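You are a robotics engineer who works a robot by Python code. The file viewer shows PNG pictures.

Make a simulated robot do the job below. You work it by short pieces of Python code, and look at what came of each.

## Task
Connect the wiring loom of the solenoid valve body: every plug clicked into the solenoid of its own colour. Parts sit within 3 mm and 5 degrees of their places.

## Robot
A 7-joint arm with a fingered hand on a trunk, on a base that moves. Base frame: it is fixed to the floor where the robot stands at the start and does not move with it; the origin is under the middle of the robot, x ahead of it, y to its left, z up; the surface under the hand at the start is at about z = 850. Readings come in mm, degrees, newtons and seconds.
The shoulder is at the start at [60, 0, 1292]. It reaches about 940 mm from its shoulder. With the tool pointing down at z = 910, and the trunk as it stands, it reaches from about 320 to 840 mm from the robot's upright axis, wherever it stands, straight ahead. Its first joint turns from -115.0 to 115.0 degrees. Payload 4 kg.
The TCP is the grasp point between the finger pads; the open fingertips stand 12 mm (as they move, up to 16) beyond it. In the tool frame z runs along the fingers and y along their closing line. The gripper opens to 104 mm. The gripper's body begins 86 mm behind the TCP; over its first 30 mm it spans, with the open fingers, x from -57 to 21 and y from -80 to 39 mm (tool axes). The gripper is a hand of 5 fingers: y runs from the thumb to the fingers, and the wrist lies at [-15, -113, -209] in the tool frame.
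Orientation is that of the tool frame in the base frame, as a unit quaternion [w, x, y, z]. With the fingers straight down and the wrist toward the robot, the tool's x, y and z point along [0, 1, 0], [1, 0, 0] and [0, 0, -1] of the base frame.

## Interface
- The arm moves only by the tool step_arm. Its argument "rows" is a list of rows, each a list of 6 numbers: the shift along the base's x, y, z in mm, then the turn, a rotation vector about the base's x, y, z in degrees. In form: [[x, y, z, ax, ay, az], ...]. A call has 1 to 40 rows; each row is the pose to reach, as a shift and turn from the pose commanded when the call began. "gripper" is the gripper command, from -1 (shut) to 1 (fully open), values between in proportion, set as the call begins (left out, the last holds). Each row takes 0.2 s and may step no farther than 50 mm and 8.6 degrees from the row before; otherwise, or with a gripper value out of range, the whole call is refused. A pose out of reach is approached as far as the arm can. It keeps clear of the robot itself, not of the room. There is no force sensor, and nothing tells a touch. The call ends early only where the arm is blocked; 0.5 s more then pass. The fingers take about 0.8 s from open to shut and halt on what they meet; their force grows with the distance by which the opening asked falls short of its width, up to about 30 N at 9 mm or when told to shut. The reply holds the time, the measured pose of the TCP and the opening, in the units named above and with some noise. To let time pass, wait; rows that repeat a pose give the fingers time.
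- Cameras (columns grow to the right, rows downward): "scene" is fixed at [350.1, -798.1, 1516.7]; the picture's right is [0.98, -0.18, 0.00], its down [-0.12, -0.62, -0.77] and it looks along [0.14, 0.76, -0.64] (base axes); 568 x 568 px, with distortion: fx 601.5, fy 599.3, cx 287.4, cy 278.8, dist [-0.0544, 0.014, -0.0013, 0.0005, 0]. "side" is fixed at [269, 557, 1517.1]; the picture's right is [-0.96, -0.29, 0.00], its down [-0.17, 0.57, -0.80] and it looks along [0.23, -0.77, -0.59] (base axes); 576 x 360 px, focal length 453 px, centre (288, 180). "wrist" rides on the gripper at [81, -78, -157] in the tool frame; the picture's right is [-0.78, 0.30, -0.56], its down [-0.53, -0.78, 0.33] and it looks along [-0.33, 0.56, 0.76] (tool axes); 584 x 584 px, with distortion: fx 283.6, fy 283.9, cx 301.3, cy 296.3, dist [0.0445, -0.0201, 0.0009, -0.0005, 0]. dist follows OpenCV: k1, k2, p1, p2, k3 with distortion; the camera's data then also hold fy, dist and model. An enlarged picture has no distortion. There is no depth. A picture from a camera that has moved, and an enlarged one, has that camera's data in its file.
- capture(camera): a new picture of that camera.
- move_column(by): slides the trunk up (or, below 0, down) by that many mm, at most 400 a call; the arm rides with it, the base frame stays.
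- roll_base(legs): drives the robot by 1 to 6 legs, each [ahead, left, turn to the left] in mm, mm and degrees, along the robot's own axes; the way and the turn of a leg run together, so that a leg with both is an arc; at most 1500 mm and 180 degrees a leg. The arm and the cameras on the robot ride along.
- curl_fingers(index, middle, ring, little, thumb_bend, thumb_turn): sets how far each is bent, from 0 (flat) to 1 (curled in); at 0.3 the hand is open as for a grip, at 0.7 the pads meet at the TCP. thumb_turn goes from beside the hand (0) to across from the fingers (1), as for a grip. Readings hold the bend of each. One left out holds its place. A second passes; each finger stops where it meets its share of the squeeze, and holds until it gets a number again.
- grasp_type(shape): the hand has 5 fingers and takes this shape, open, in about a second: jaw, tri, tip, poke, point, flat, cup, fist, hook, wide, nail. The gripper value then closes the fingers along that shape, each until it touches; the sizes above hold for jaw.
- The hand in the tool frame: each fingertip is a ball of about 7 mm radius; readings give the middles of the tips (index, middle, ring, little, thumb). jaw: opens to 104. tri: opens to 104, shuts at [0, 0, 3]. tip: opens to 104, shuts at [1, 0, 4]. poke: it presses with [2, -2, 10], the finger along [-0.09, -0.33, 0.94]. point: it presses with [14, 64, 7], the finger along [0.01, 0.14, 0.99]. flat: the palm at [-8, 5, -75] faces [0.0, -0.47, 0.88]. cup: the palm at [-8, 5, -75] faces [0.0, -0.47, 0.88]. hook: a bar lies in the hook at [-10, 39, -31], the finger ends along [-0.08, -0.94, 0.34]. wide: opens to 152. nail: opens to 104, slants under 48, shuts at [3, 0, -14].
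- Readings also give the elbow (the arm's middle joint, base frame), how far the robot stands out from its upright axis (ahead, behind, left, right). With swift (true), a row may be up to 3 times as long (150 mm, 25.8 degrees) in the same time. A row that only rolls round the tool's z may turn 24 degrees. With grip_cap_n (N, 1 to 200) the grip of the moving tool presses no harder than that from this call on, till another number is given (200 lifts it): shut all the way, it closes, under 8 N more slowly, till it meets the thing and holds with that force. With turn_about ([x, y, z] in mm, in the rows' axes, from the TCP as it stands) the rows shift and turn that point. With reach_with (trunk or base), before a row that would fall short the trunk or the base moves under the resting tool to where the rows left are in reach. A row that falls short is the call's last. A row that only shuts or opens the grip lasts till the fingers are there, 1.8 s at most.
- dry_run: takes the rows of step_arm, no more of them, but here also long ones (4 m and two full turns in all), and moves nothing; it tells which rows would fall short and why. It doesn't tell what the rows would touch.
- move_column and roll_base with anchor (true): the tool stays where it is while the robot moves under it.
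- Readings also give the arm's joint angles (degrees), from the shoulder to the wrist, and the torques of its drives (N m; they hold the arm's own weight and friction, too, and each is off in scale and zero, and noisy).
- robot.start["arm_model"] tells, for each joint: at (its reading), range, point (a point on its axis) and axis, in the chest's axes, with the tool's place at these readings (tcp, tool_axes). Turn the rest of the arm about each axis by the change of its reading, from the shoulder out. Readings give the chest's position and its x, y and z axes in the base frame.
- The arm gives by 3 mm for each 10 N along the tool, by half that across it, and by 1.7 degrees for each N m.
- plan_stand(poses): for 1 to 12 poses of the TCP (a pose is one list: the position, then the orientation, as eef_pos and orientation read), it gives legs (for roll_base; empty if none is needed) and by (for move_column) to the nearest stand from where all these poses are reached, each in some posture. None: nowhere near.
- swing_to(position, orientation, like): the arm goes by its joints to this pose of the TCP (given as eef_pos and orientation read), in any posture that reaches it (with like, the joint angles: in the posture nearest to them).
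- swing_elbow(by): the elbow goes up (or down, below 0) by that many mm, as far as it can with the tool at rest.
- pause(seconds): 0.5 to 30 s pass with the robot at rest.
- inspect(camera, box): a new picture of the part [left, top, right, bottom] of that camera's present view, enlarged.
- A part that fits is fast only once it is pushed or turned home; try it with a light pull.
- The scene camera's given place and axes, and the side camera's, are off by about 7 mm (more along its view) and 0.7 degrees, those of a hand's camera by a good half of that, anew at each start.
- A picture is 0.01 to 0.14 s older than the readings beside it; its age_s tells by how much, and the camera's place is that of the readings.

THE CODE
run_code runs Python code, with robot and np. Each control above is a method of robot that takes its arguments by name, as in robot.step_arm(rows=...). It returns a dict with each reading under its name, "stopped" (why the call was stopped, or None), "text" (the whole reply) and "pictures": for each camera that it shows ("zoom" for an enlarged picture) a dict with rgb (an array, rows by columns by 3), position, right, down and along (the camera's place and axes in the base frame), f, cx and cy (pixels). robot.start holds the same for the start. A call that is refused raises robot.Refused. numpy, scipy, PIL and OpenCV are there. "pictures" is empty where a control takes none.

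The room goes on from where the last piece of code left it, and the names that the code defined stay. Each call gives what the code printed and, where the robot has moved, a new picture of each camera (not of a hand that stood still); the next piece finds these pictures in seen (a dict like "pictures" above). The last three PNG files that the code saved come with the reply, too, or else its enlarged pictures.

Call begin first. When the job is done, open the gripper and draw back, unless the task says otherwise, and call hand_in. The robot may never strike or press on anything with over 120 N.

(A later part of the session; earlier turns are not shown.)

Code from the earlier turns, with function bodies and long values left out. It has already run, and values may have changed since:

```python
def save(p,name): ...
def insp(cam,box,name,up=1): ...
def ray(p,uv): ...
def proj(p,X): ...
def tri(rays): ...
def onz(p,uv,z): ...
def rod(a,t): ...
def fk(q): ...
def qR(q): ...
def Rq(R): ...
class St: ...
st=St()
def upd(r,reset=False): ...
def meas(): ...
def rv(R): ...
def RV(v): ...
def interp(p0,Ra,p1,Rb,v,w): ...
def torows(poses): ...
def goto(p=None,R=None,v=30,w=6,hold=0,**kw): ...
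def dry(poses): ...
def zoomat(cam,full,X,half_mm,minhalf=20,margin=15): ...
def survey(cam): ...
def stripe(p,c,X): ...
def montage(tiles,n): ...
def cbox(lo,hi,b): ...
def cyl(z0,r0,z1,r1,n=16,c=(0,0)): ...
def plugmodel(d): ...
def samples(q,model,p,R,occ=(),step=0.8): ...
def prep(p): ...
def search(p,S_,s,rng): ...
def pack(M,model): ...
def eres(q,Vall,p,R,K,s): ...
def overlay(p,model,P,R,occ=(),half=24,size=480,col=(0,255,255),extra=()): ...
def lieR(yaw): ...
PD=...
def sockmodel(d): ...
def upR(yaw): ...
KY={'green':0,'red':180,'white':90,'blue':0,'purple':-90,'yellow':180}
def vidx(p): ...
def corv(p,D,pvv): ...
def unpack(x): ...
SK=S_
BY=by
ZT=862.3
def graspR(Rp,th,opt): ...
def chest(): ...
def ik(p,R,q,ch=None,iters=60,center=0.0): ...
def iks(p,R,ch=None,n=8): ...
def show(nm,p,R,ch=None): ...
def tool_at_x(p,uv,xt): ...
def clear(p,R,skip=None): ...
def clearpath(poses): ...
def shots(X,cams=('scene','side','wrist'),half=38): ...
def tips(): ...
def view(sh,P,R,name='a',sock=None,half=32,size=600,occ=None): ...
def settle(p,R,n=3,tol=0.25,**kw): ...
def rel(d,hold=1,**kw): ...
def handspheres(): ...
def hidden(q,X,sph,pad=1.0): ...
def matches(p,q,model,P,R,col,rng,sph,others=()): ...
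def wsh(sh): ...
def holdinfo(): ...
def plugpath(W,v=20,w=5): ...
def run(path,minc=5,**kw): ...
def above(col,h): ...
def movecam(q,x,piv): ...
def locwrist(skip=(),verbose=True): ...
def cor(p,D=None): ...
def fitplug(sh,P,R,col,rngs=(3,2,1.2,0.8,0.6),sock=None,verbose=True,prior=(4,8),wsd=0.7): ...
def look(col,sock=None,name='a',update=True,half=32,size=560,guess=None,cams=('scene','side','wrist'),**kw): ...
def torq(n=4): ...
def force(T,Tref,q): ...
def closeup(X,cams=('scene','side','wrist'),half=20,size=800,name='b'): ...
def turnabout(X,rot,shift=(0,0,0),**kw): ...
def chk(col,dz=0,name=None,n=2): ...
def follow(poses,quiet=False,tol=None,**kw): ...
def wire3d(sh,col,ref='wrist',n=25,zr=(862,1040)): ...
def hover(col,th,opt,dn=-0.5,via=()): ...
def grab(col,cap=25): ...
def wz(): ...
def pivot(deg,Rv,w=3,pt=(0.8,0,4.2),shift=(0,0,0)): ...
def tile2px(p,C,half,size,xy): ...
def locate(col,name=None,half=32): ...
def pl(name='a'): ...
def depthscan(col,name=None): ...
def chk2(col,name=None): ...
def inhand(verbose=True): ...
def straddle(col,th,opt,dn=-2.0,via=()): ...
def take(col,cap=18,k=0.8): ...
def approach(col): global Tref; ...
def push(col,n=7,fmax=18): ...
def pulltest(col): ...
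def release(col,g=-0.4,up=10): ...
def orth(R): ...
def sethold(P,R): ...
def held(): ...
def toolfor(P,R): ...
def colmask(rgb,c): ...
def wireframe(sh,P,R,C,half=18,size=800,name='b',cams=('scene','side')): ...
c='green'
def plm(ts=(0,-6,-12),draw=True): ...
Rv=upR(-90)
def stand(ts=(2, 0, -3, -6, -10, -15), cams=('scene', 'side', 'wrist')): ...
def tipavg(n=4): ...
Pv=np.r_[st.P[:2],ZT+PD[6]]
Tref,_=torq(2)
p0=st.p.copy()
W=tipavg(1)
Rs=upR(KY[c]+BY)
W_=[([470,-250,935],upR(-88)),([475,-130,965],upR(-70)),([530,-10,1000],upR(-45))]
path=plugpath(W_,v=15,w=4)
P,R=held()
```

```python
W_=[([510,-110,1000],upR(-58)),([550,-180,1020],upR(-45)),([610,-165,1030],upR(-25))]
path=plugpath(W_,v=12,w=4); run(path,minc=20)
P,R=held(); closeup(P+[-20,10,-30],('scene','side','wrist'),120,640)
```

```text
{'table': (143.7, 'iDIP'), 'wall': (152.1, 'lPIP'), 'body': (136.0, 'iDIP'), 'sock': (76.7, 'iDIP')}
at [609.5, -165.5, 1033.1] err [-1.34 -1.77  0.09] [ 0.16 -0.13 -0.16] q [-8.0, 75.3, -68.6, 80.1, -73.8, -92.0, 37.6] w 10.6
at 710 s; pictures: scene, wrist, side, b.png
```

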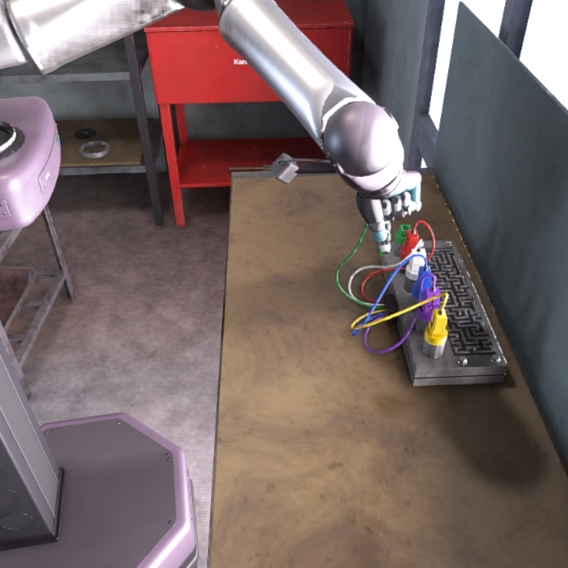

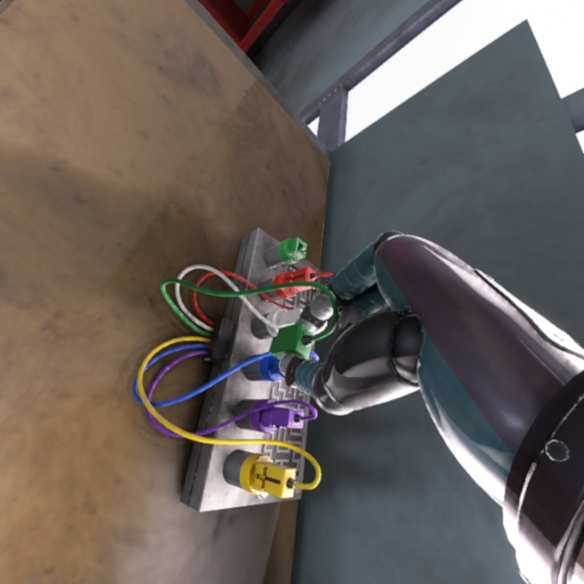

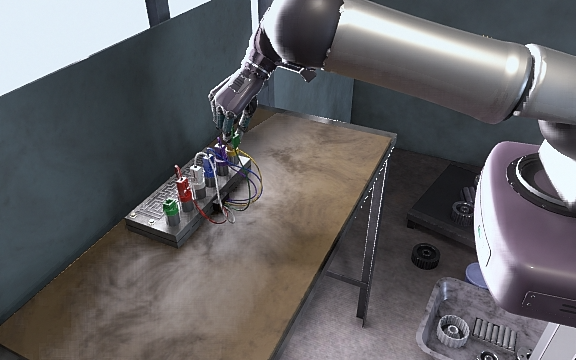

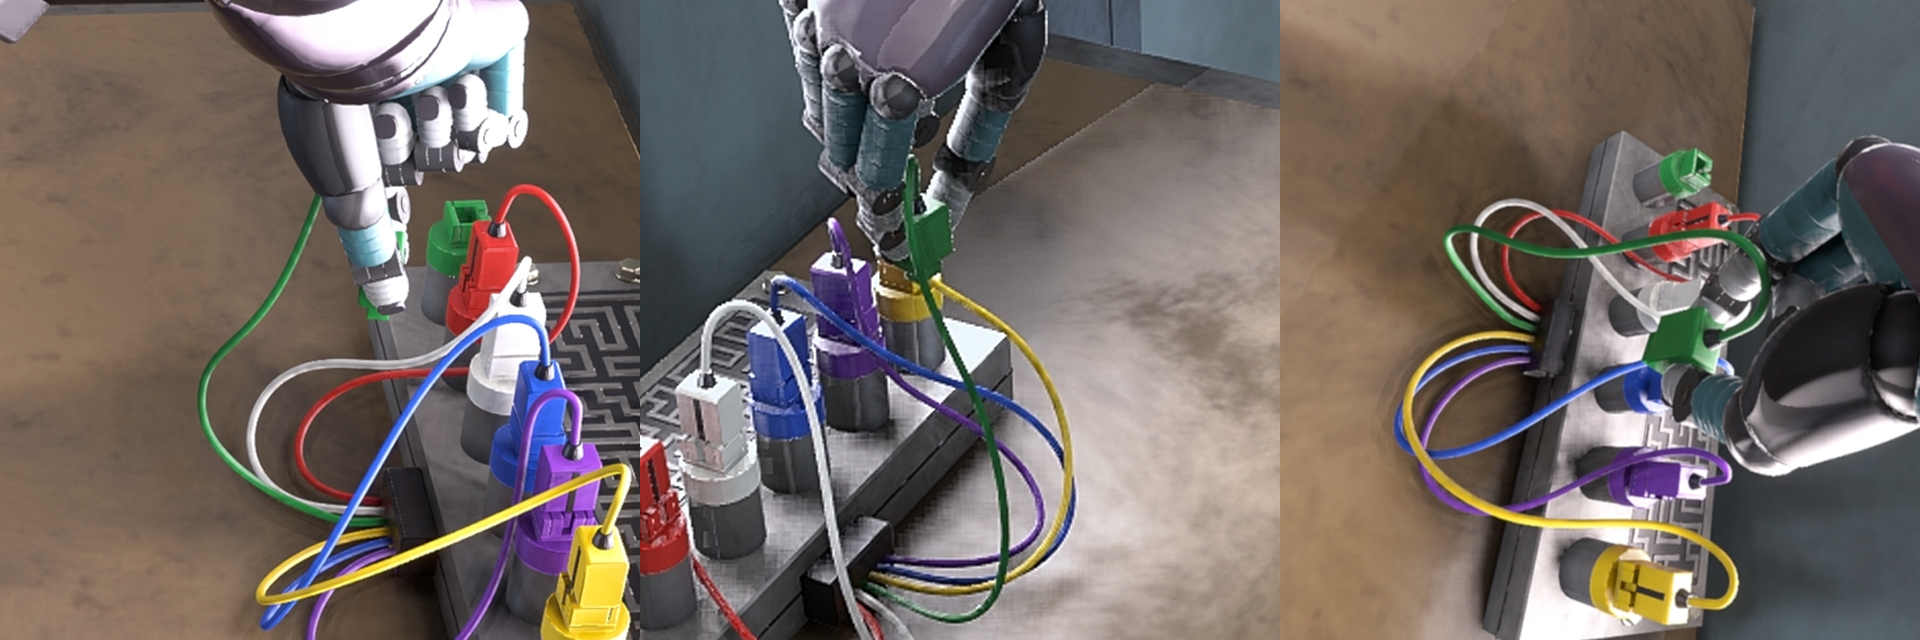

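```python
Pa,_=above(c,45)
W_=[([640,-120,1035],upR(-15)),([660,-40,1030],Rs),(Pa+[3,20,0],Rs)]
path=plugpath(W_,v=10,w=3); run(path,minc=10)
look(c,rngs=(4,3,2,1.2,0.8,0.6),prior=(4,15)); 
P,R=held(); closeup(P+[-20,-20,-30],('scene','side','wrist'),100,640)
```

```text
{'table': (157.9, 'iDIP'), 'wall': (88.9, 'lPIP'), 'body': (120.5, 'iDIP'), 'sock': (51.0, 'tIP')}
at [699.2, -11.4, 1017.0] err [-1.72 -1.39 -0.23] [-0.25  0.2  -0.11] q [-15.9, 79.4, -65.0, 61.3, -74.4, -87.3, 46.2] w 10.6
fit d [-2.58  0.36 -1.06 -2.55 -1.22  3.9 ] wshift [-0.25 -1.31  0.24] sd [0.05 0.1  0.09 0.34 0.2  0.52] scene:36/38 side:37/48 wrist:34/41
held at [ 3.74 -1.5   3.27] theta 102.0 tool y in plug [ 1.    0.04 -0.05] tips in plug [array([11.27,  3.21, -0.32]), array([-12.84,   2.27,  -0.41])]
at 721 s; pictures: scene, wrist, side, a.png, b.png
```

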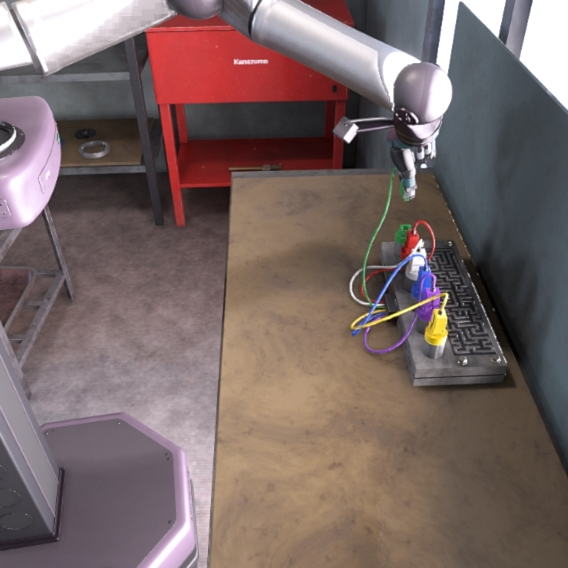

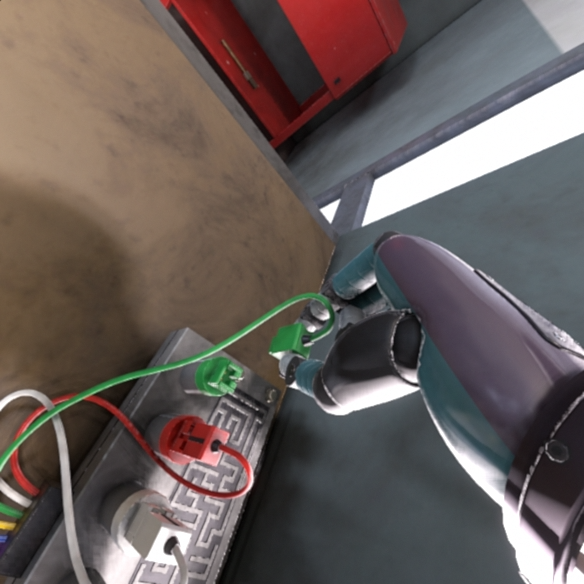

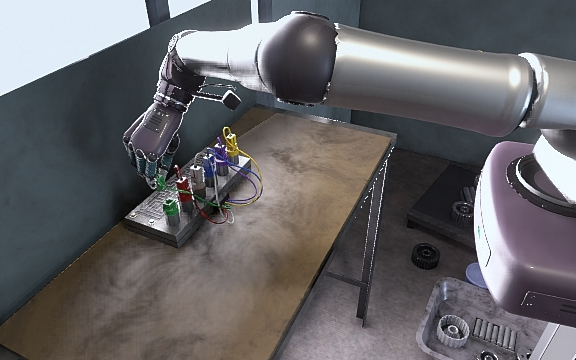

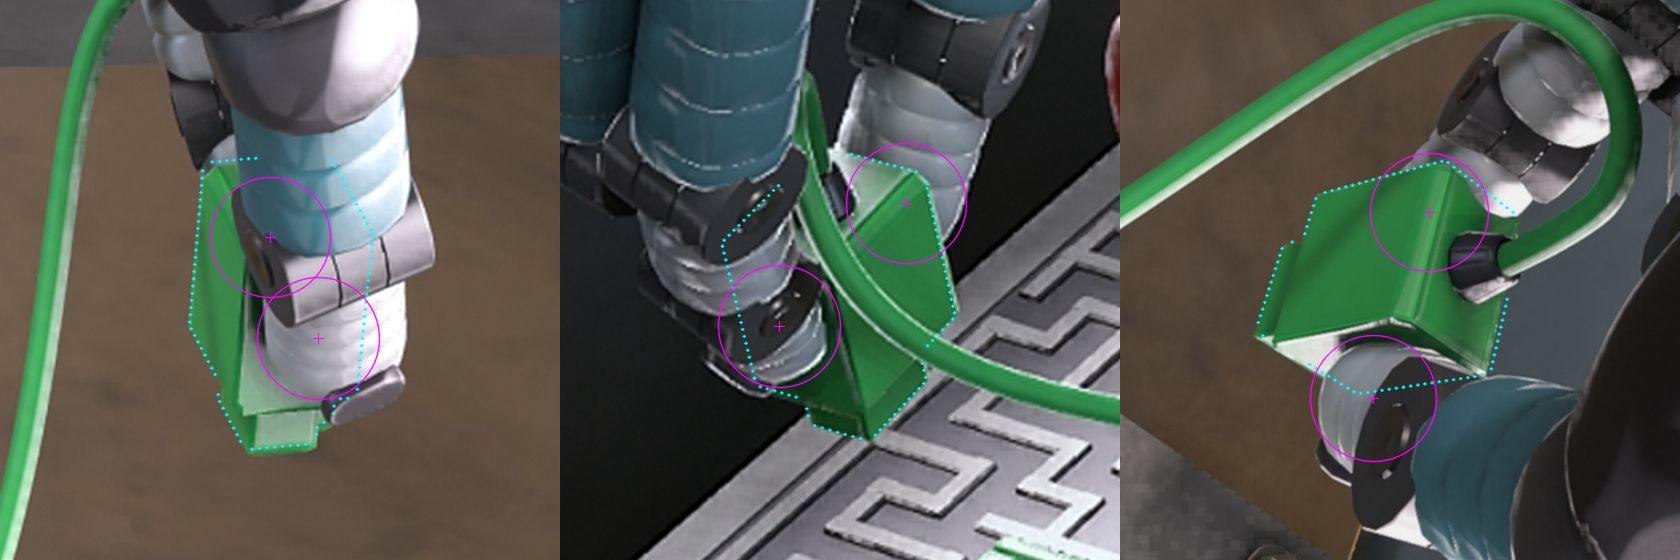

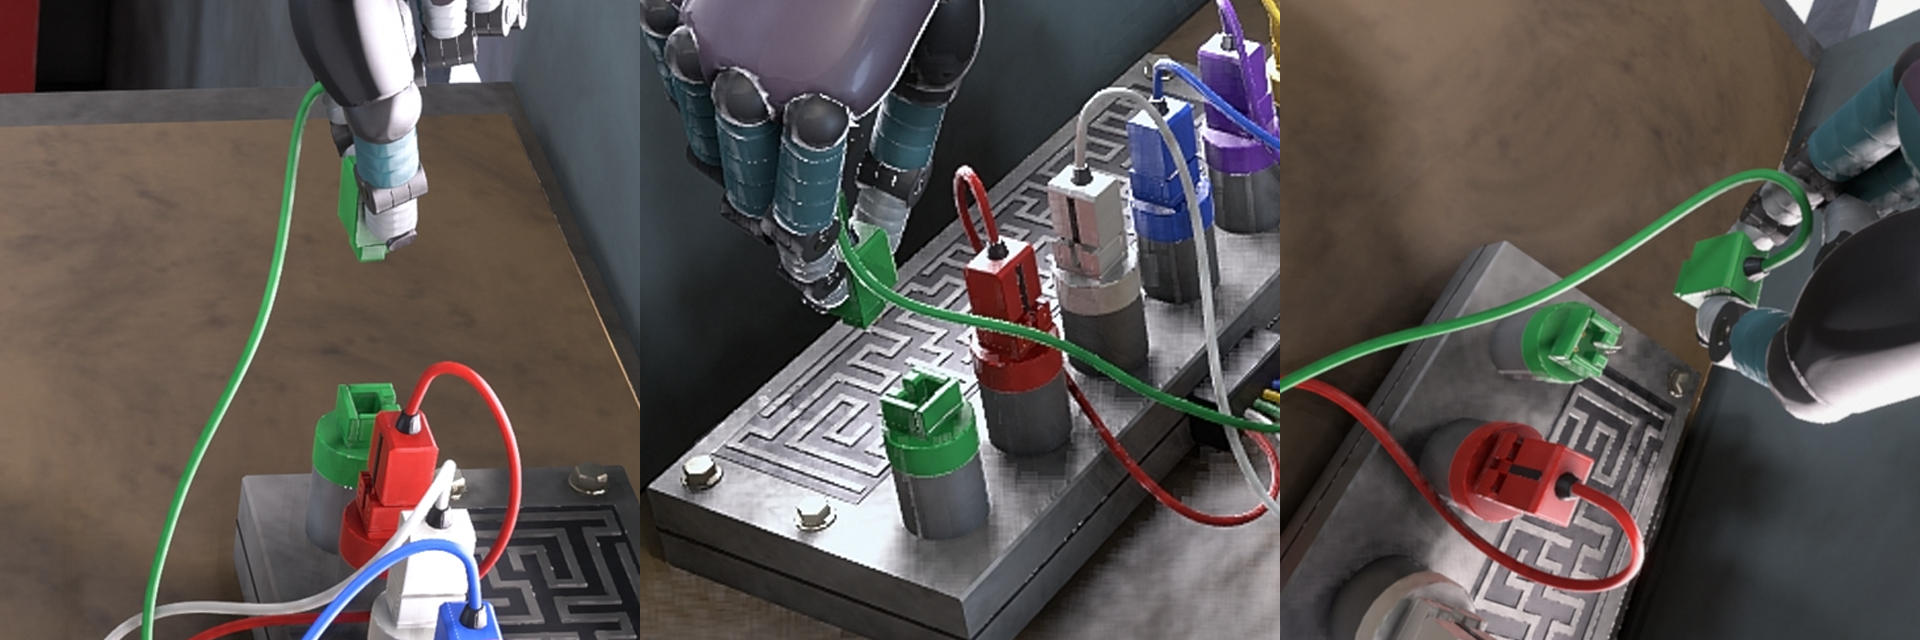

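```python
Pa,_=above(c,14)
run(plugpath([(Pa+[1,8,0],Rs),(Pa,Rs)],v=5,w=2),minc=-3)
look(c,sock=c)
```

```text
{'table': (129.3, 'iDIP'), 'wall': (83.7, 'lPIP'), 'body': (91.6, 'iDIP'), 'sock': (15.0, 'tIP')}
at [699.2, -32.6, 987.4] err [-1.44 -1.84  0.14] [-0.08  0.19  0.07] q [-12.1, 81.8, -63.1, 59.5, -72.3, -87.1, 47.5] w 10.6
wrist loc [ 0.58 -0.32 -0.79  0.1  -0.06  0.01] sd [0.23 0.14 0.25] white:71/84 red:68/79
fit d [-0.02 -0.89  0.19 -0.04  0.21  1.54] wshift [ 0.07 -0.3  -0.23] sd [0.05 0.09 0.08 0.36 0.24 0.47] scene:29/37 side:35/38 wrist:27/29
held at [ 3.55 -2.36  3.07] theta 102.3 tool y in plug [ 1.    0.07 -0.05] tips in plug [array([12.07,  3.42, -0.16]), array([-12.02,   1.83,  -0.21])]
NOSE in socket frame (lat,key,depth) [ -0.91   0.05 -14.19] rot [ 0.2  -0.08 -1.54]
at 727 s; pictures: scene, wrist, side, a.png
```

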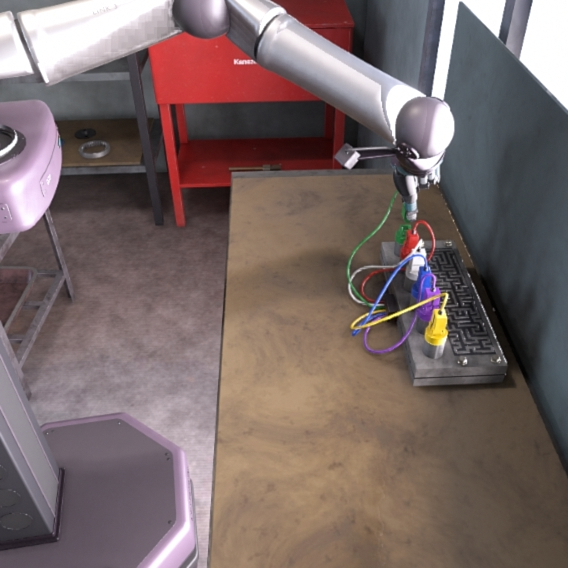

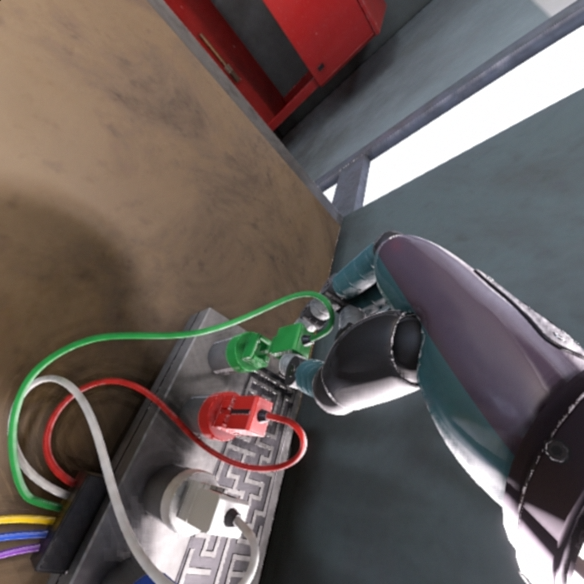

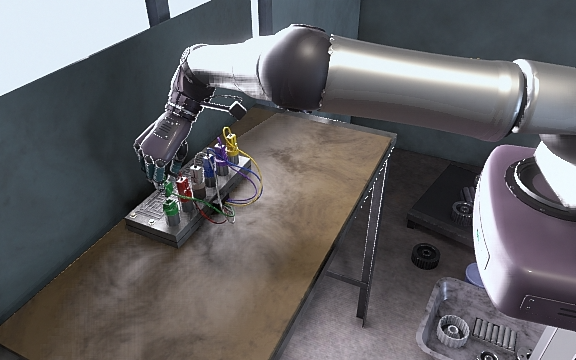

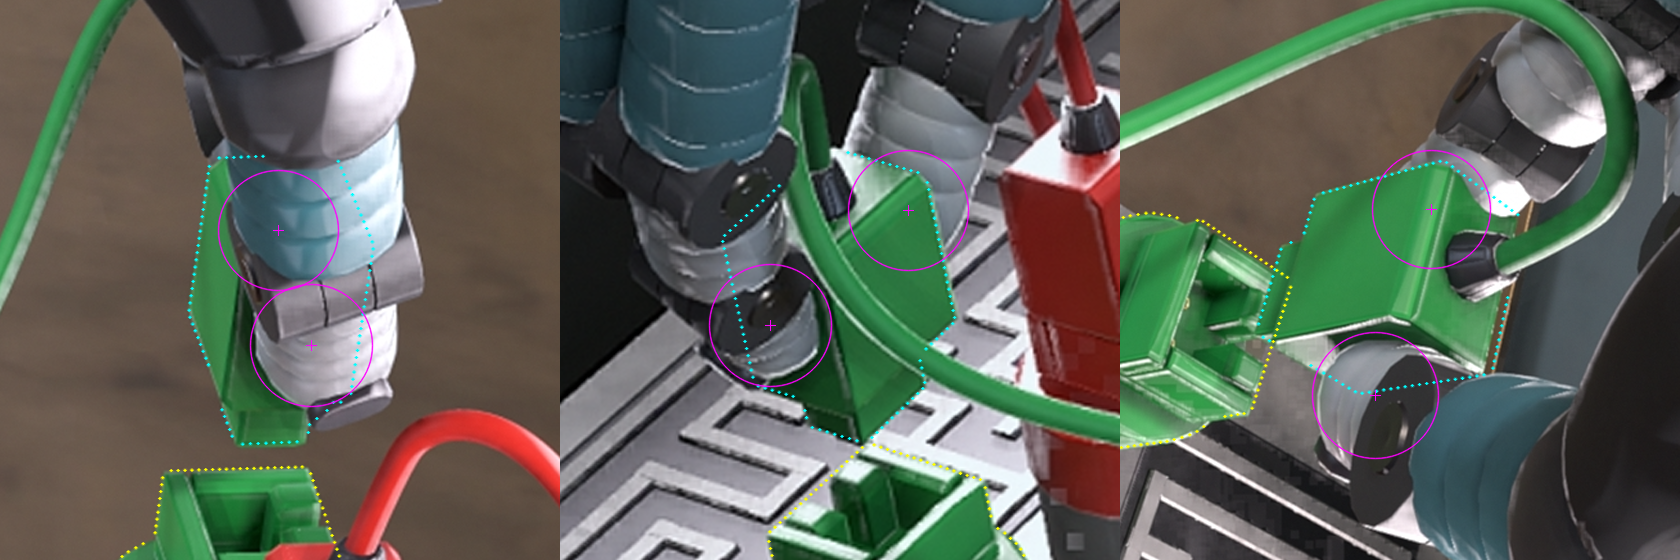

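```python
approach(c); print(st.r['fingertips'][0],st.r['fingertips'][4])
wireframe(st.sh,st.P,st.Rp,SK[c]+[0,0,5],half=22,size=640,name='b',cams=('scene','side','wrist'))
```

```text
{'table': (118.2, 'iDIP'), 'wall': (83.7, 'lPIP'), 'body': (80.5, 'iDIP'), 'sock': (4.3, 'tIP')}
at [698.8, -32.5, 975.3] err [-1.89 -2.54 -0.79] [-0.1   0.18  0.1 ] q [-12.6, 82.5, -62.5, 60.5, -71.4, -85.3, 47.3] w 10.6
wrist loc [ 0.72 -0.11 -1.11  0.04 -0.04  0.01] sd [0.21 0.1  0.23] white:73/84 red:68/77
fit d [ 0.59  0.84  0.75 -1.59  1.31 -1.85] wshift [-0.09  0.05 -0.04] sd [0.08 0.13 0.15 0.51 0.52 0.63] scene:17/17 side:14/16 wrist:18/18
held at [ 3.01 -1.38  2.47] theta 103.3 tool y in plug [ 1.    0.03 -0.08] tips in plug [array([11.25,  2.61,  0.19]), array([-12.86,   1.8 ,   0.9 ])]
NOSE in socket frame (lat,key,depth) [ 0.34  0.1  -3.76] rot [ 1.05 -1.77  1.85]
[1.1, 9.9, 4.1] [0.8, -14.2, 2.8]
at 736 s; pictures: scene, wrist, side, a.png, b.png
```

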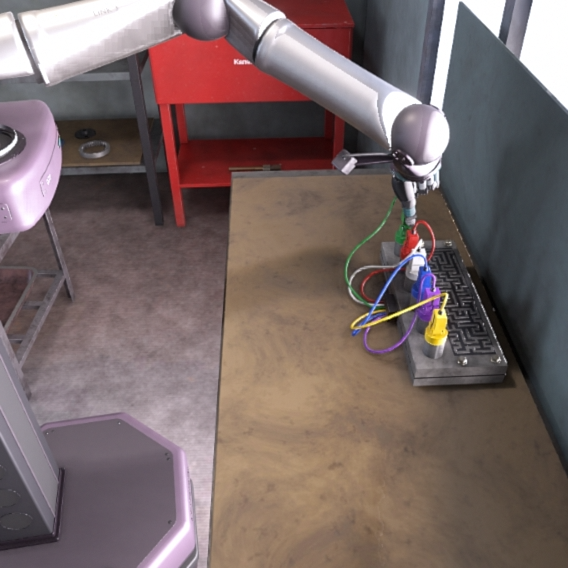

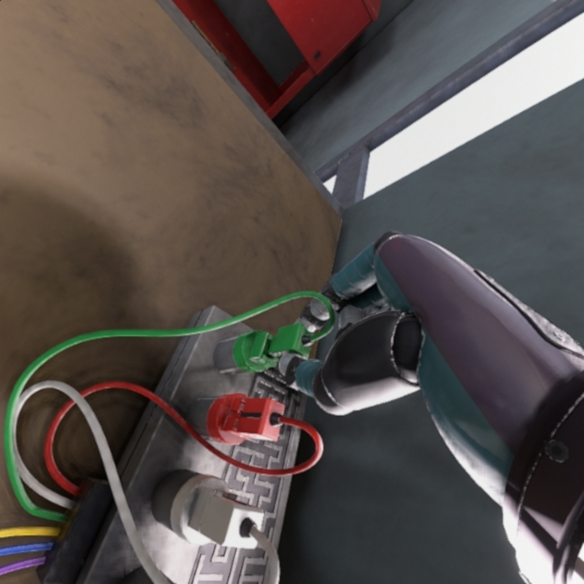

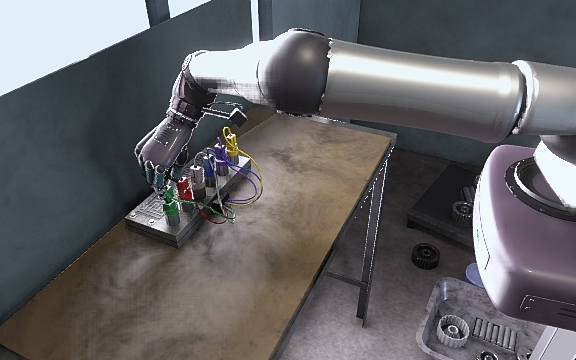

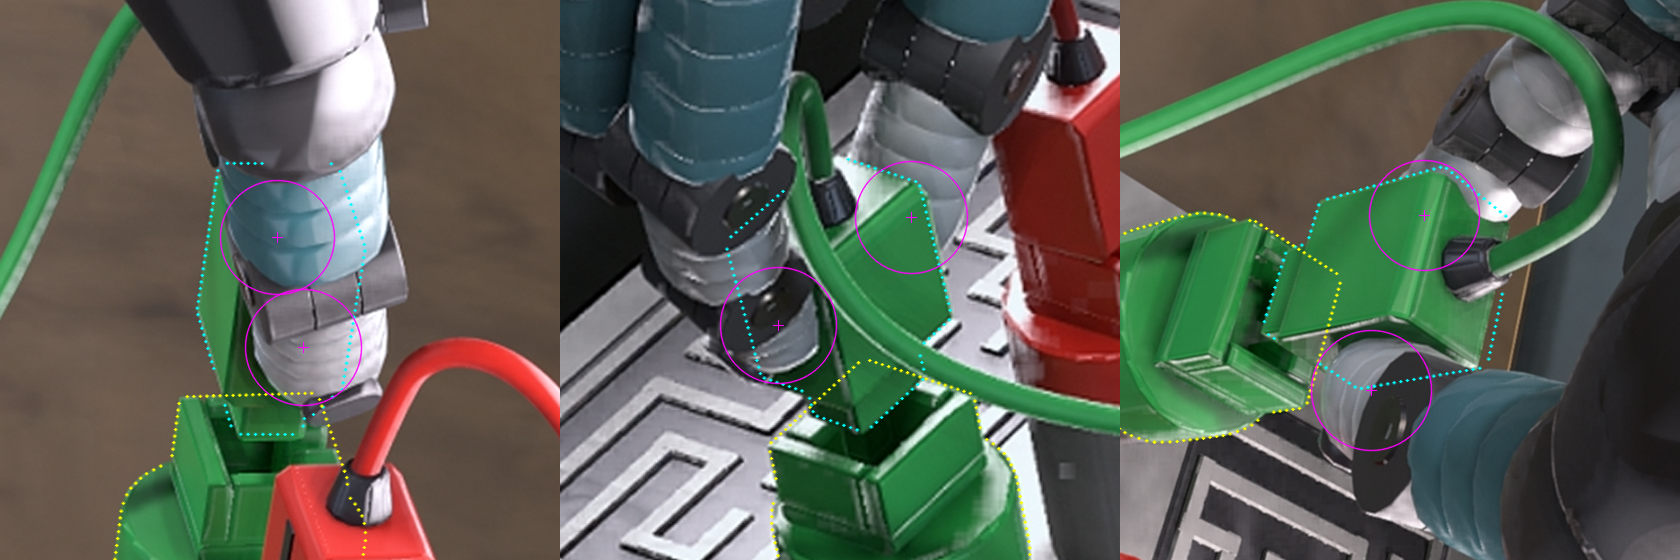

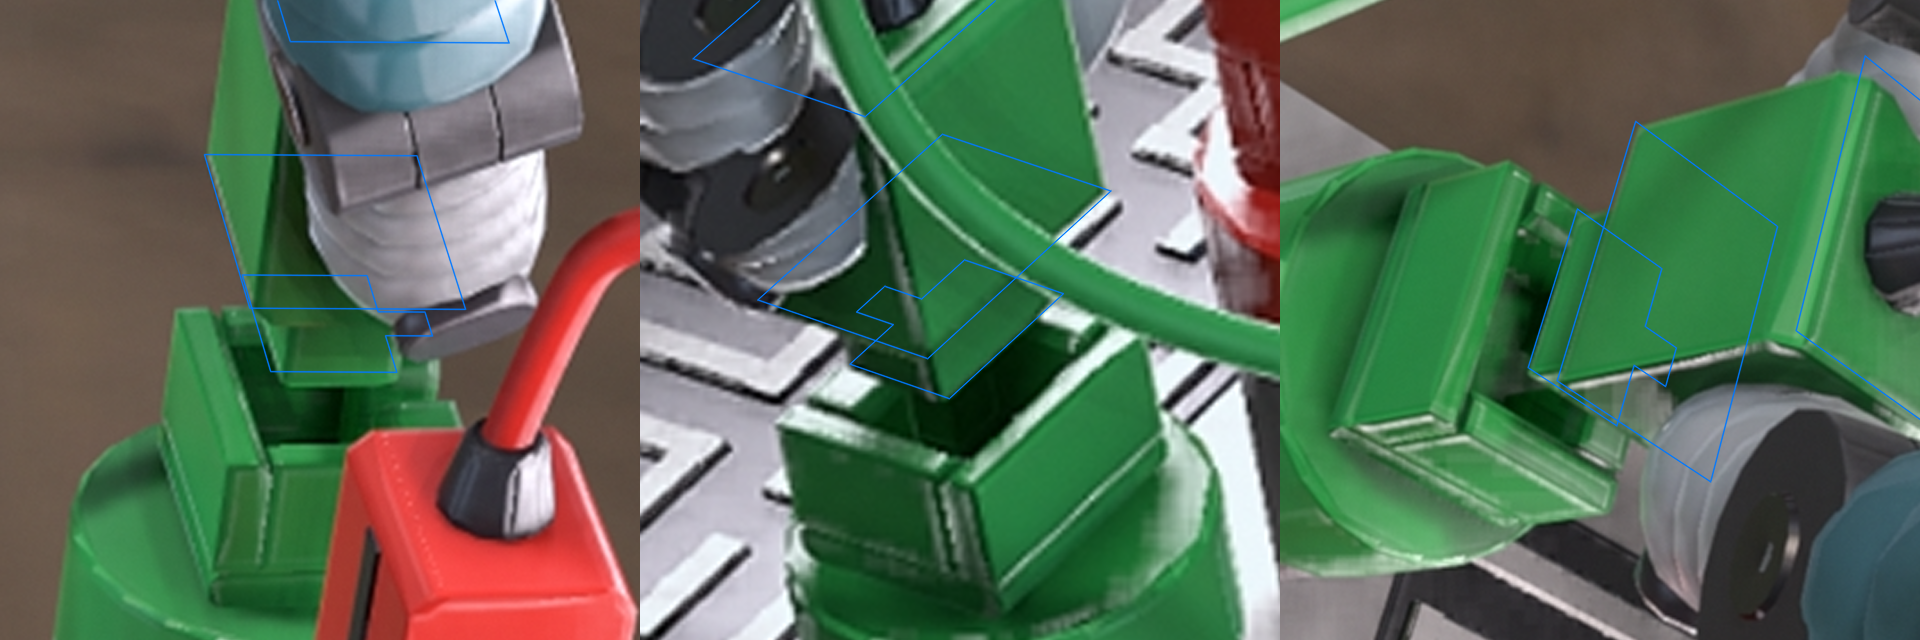

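```python
st.tol=16
goto(st.p+Rs@np.array([-0.1,-0.3,6.3]),v=2,hold=1); chk2(c,'a')
```

```text
at [698.8, -31.3, 971.9] err [-1.58 -1.28  2.11] [-0.11  0.07  0.09] q [-12.4, 82.9, -62.3, 60.3, -71.2, -84.9, 47.1] w 10.7
F(lat,key,down) [ 0.09 -0.34 -3.86]   green nose [ 0.09 -0.07  0.38] rot [-0.05  0.62  0.71] inliers 51
at 741 s; pictures: scene, wrist, side, a.png
```

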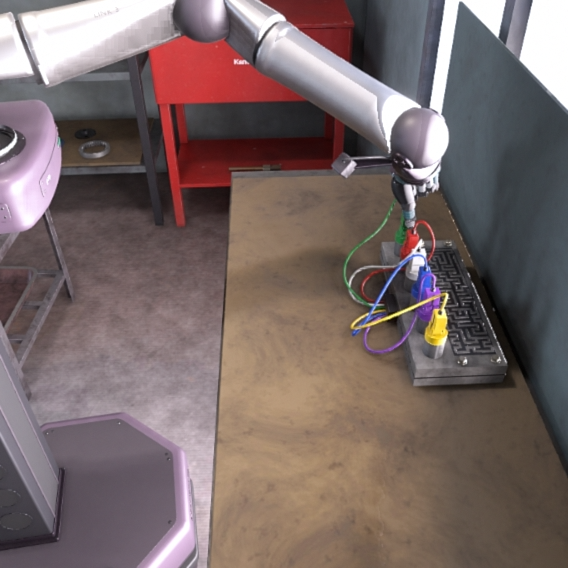

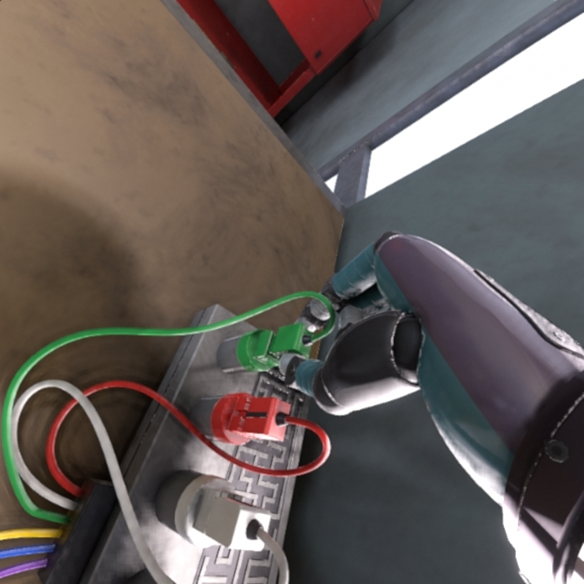

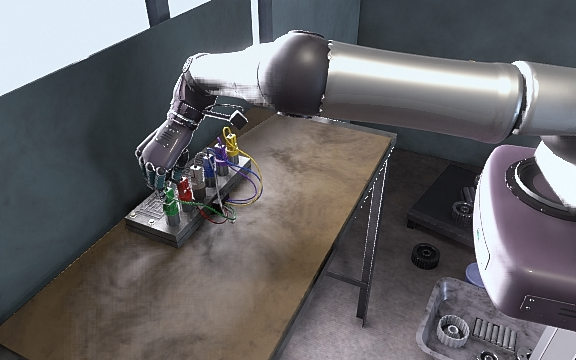

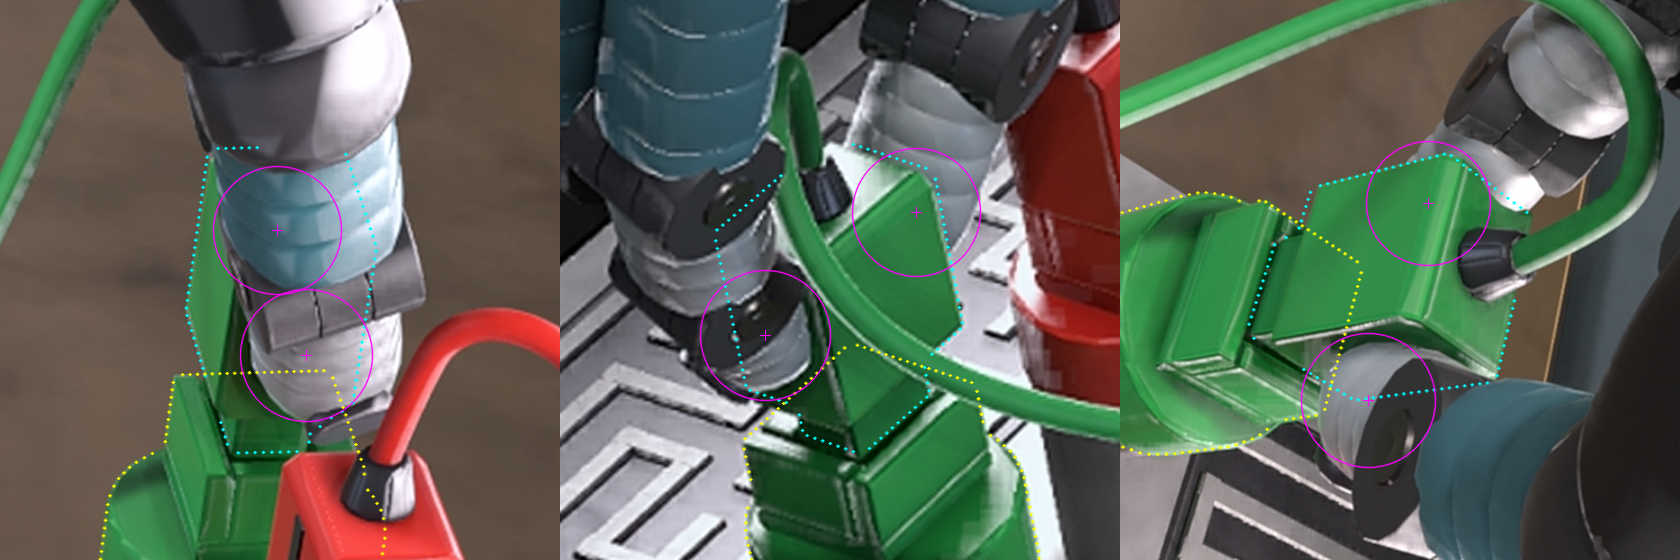

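```python
goto(st.p+[0,0,-2.0],v=1.5,hold=1); chk2(c)
goto(st.p+[0,0,-2.0],v=1.5,hold=1); chk2(c,'a'); print(st.r['fingertips'][0],st.r['fingertips'][4])
```

```text
at [698.6, -32.0, 971.0] err [-1.78 -1.98  3.21] [-0.11  0.18  0.21] q [-12.4, 83.0, -62.2, 60.2, -71.1, -84.8, 47.0] w 10.7
F(lat,key,down) [-0.2  -0.77 -6.42]   green nose [-0.12 -0.03  1.33] rot [ 0.66 -2.01  1.61] inliers 45
at [699.9, -31.9, 971.0] err [-0.48 -1.88  5.21] [-0.12  0.07  0.21] q [-12.3, 83.1, -62.1, 60.0, -71.0, -84.7, 47.0] w 10.7
F(lat,key,down) [-0.4  -0.67 -8.11]   green nose [-0.2   0.02  1.95] rot [ 1.55 -2.33  1.1 ] inliers 37
[1.1, 9.9, 4.1] [0.7, -15.3, 2.3]
at 744 s; pictures: scene, wrist, side, a.png
```

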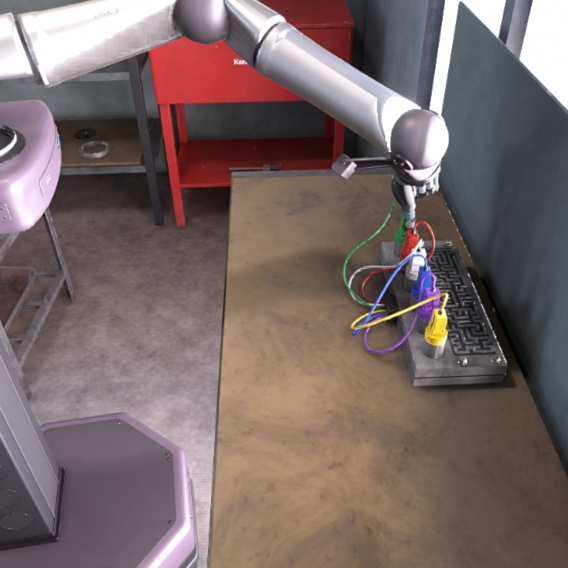

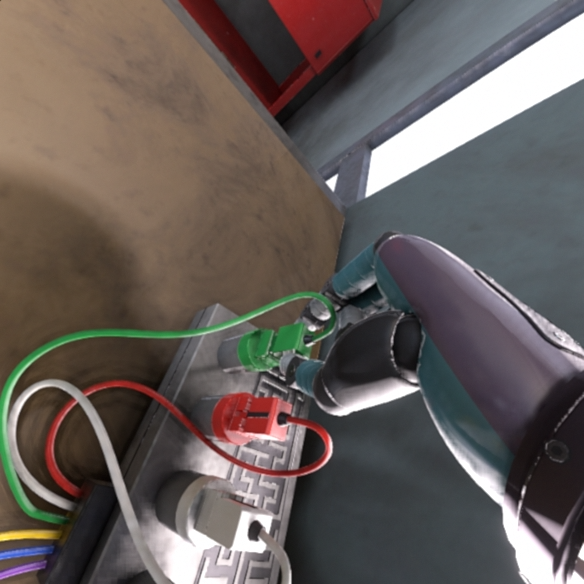

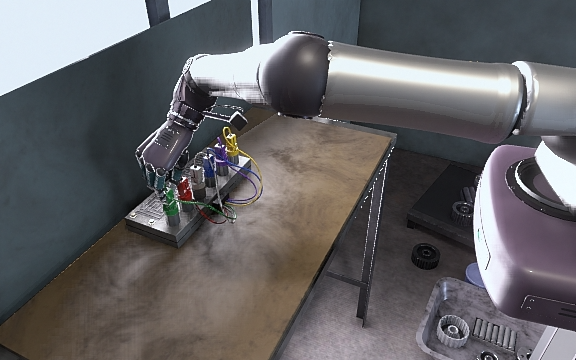

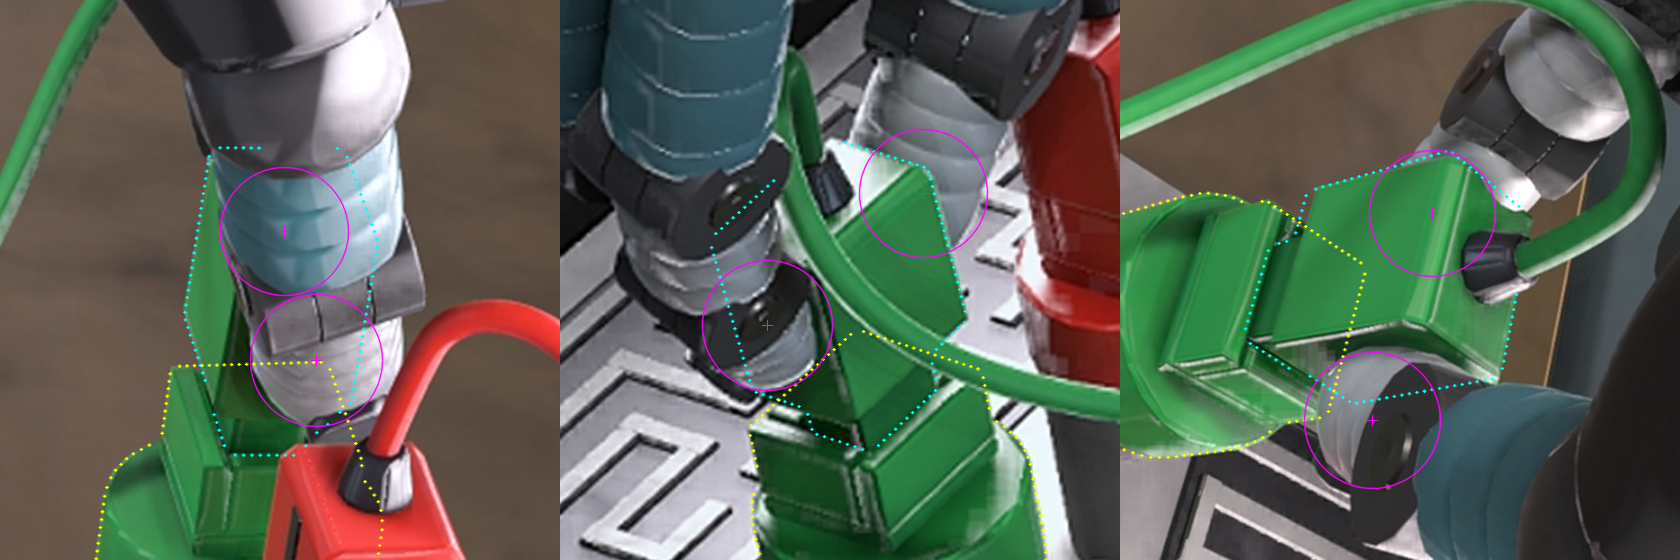

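```python
push(c,3); depthscan(c,'a'); inhand()
```

```text
F(lat,key,down) [-0.29 -0.69 -9.19]   green nose [ 0.57 -0.66  3.11] rot [3.97 0.39 4.54] inliers 42
F(lat,key,down) [ -0.61  -0.86 -12.01]   green nose [ 0.28 -0.71  4.25] rot [ 4.39 -0.27 -0.31] inliers 33
F(lat,key,down) [ -0.65  -0.49 -10.09]   green nose [-0.05 -0.69  7.78] rot [ 1.54 -1.73 -0.34] inliers 33
   green nose [ 0.05 -0.75  7.83] rot [ 1.96 -1.18 -0.25] inliers 34
true hand - cmd [ 0.54 -0.76  4.69] in hand [ 2.57 -0.62  2.59] theta 104.3 pinch in plug [0.47 2.44 0.18]
at 749 s; pictures: scene, wrist, side, a.png
```

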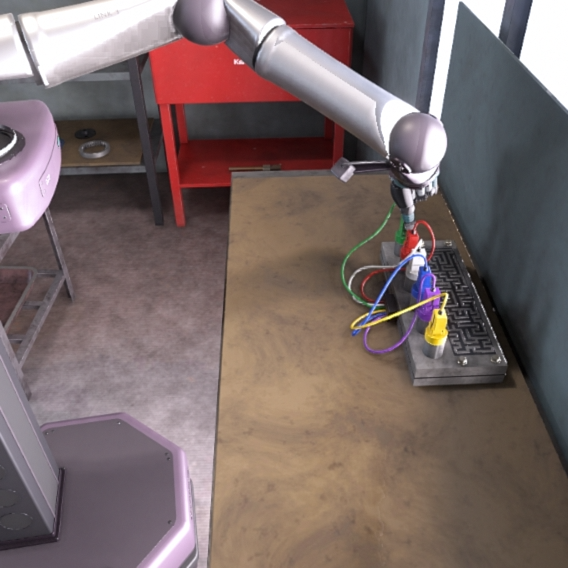

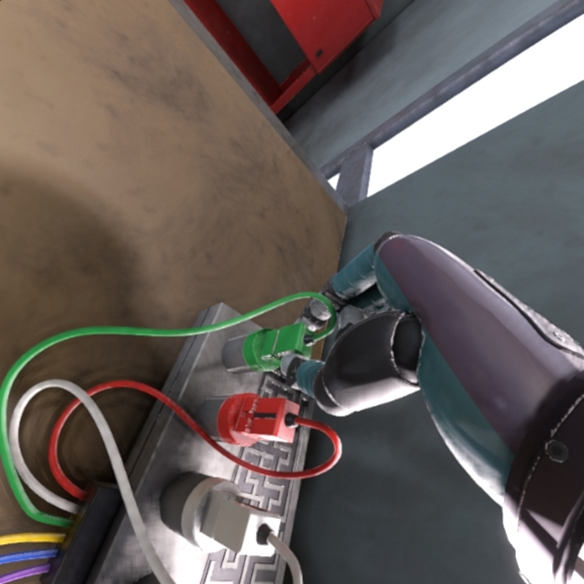

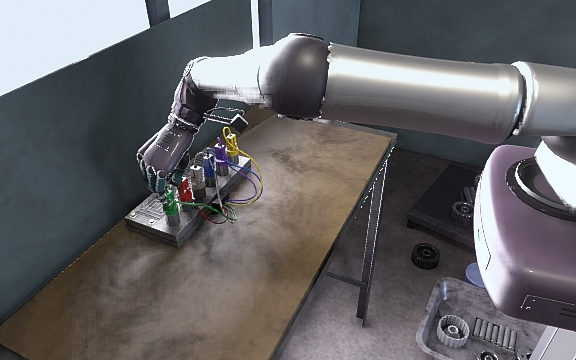

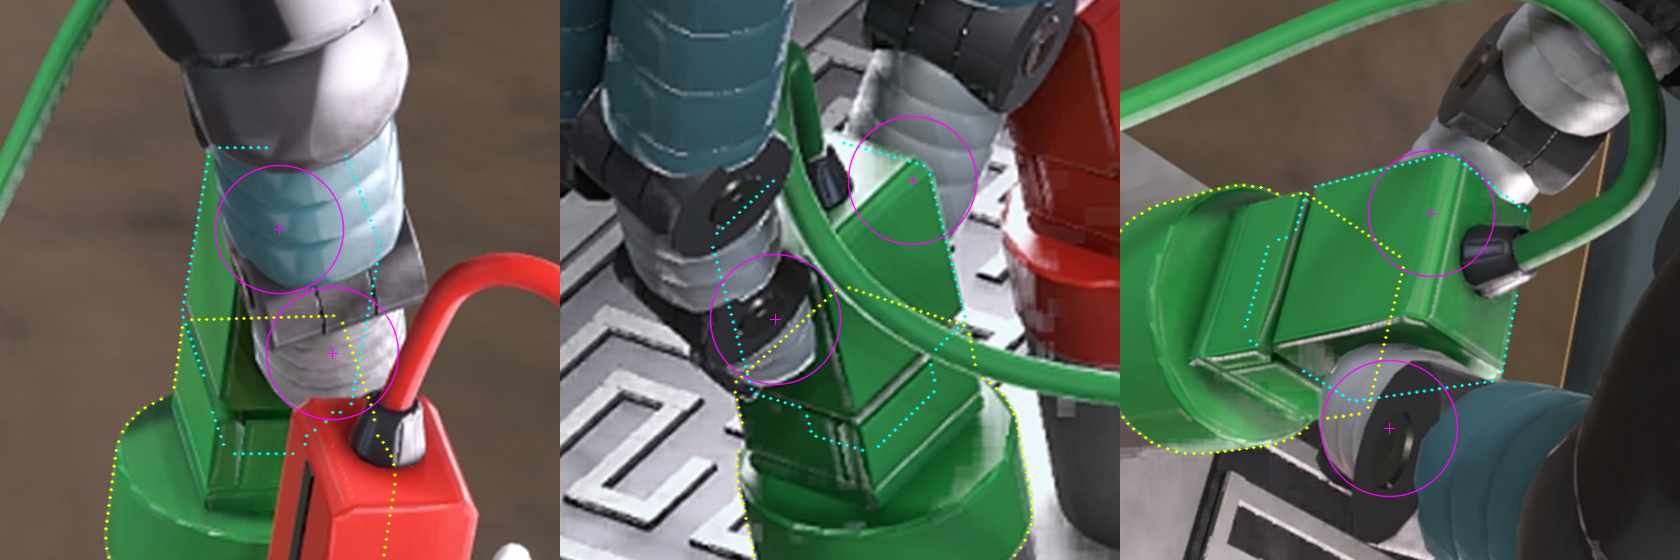

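```python
push(c,2); print('pull'); pulltest(c); depthscan(c,'a')
```

```text
F(lat,key,down) [  0.36   0.29 -11.44]   green nose [-0.02 -0.54  8.17] rot [ 1.05 -0.39 -0.22] inliers 37
F(lat,key,down) [ -0.64   0.08 -14.76]   green nose [ 0.47 -0.93  8.43] rot [2.1  0.64 2.79] inliers 40
pull
F(lat,key,down) [ 1.39  2.06 -5.56]   green nose [-0.04 -0.52  8.32] rot [ 0.53 -0.43 -0.35] inliers 34
F(lat,key,down) [1.62 0.91 2.83]   green nose [-0.07 -0.53  8.25] rot [ 0.52 -0.59  0.95] inliers 43
F(lat,key,down) [1.34 0.31 5.71]   green nose [-0.02 -0.49  6.99] rot [ 0.4  -0.11  0.67] inliers 40
F(lat,key,down) [ 1.14  0.05 -2.92]   green nose [ 0.27 -0.96  7.12] rot [ 2.46  1.2  -0.2 ] inliers 29
   green nose [-0.04 -0.63  8.43] rot [ 0.75 -0.52  0.39] inliers 40
at 760 s; pictures: scene, wrist, side, a.png
```

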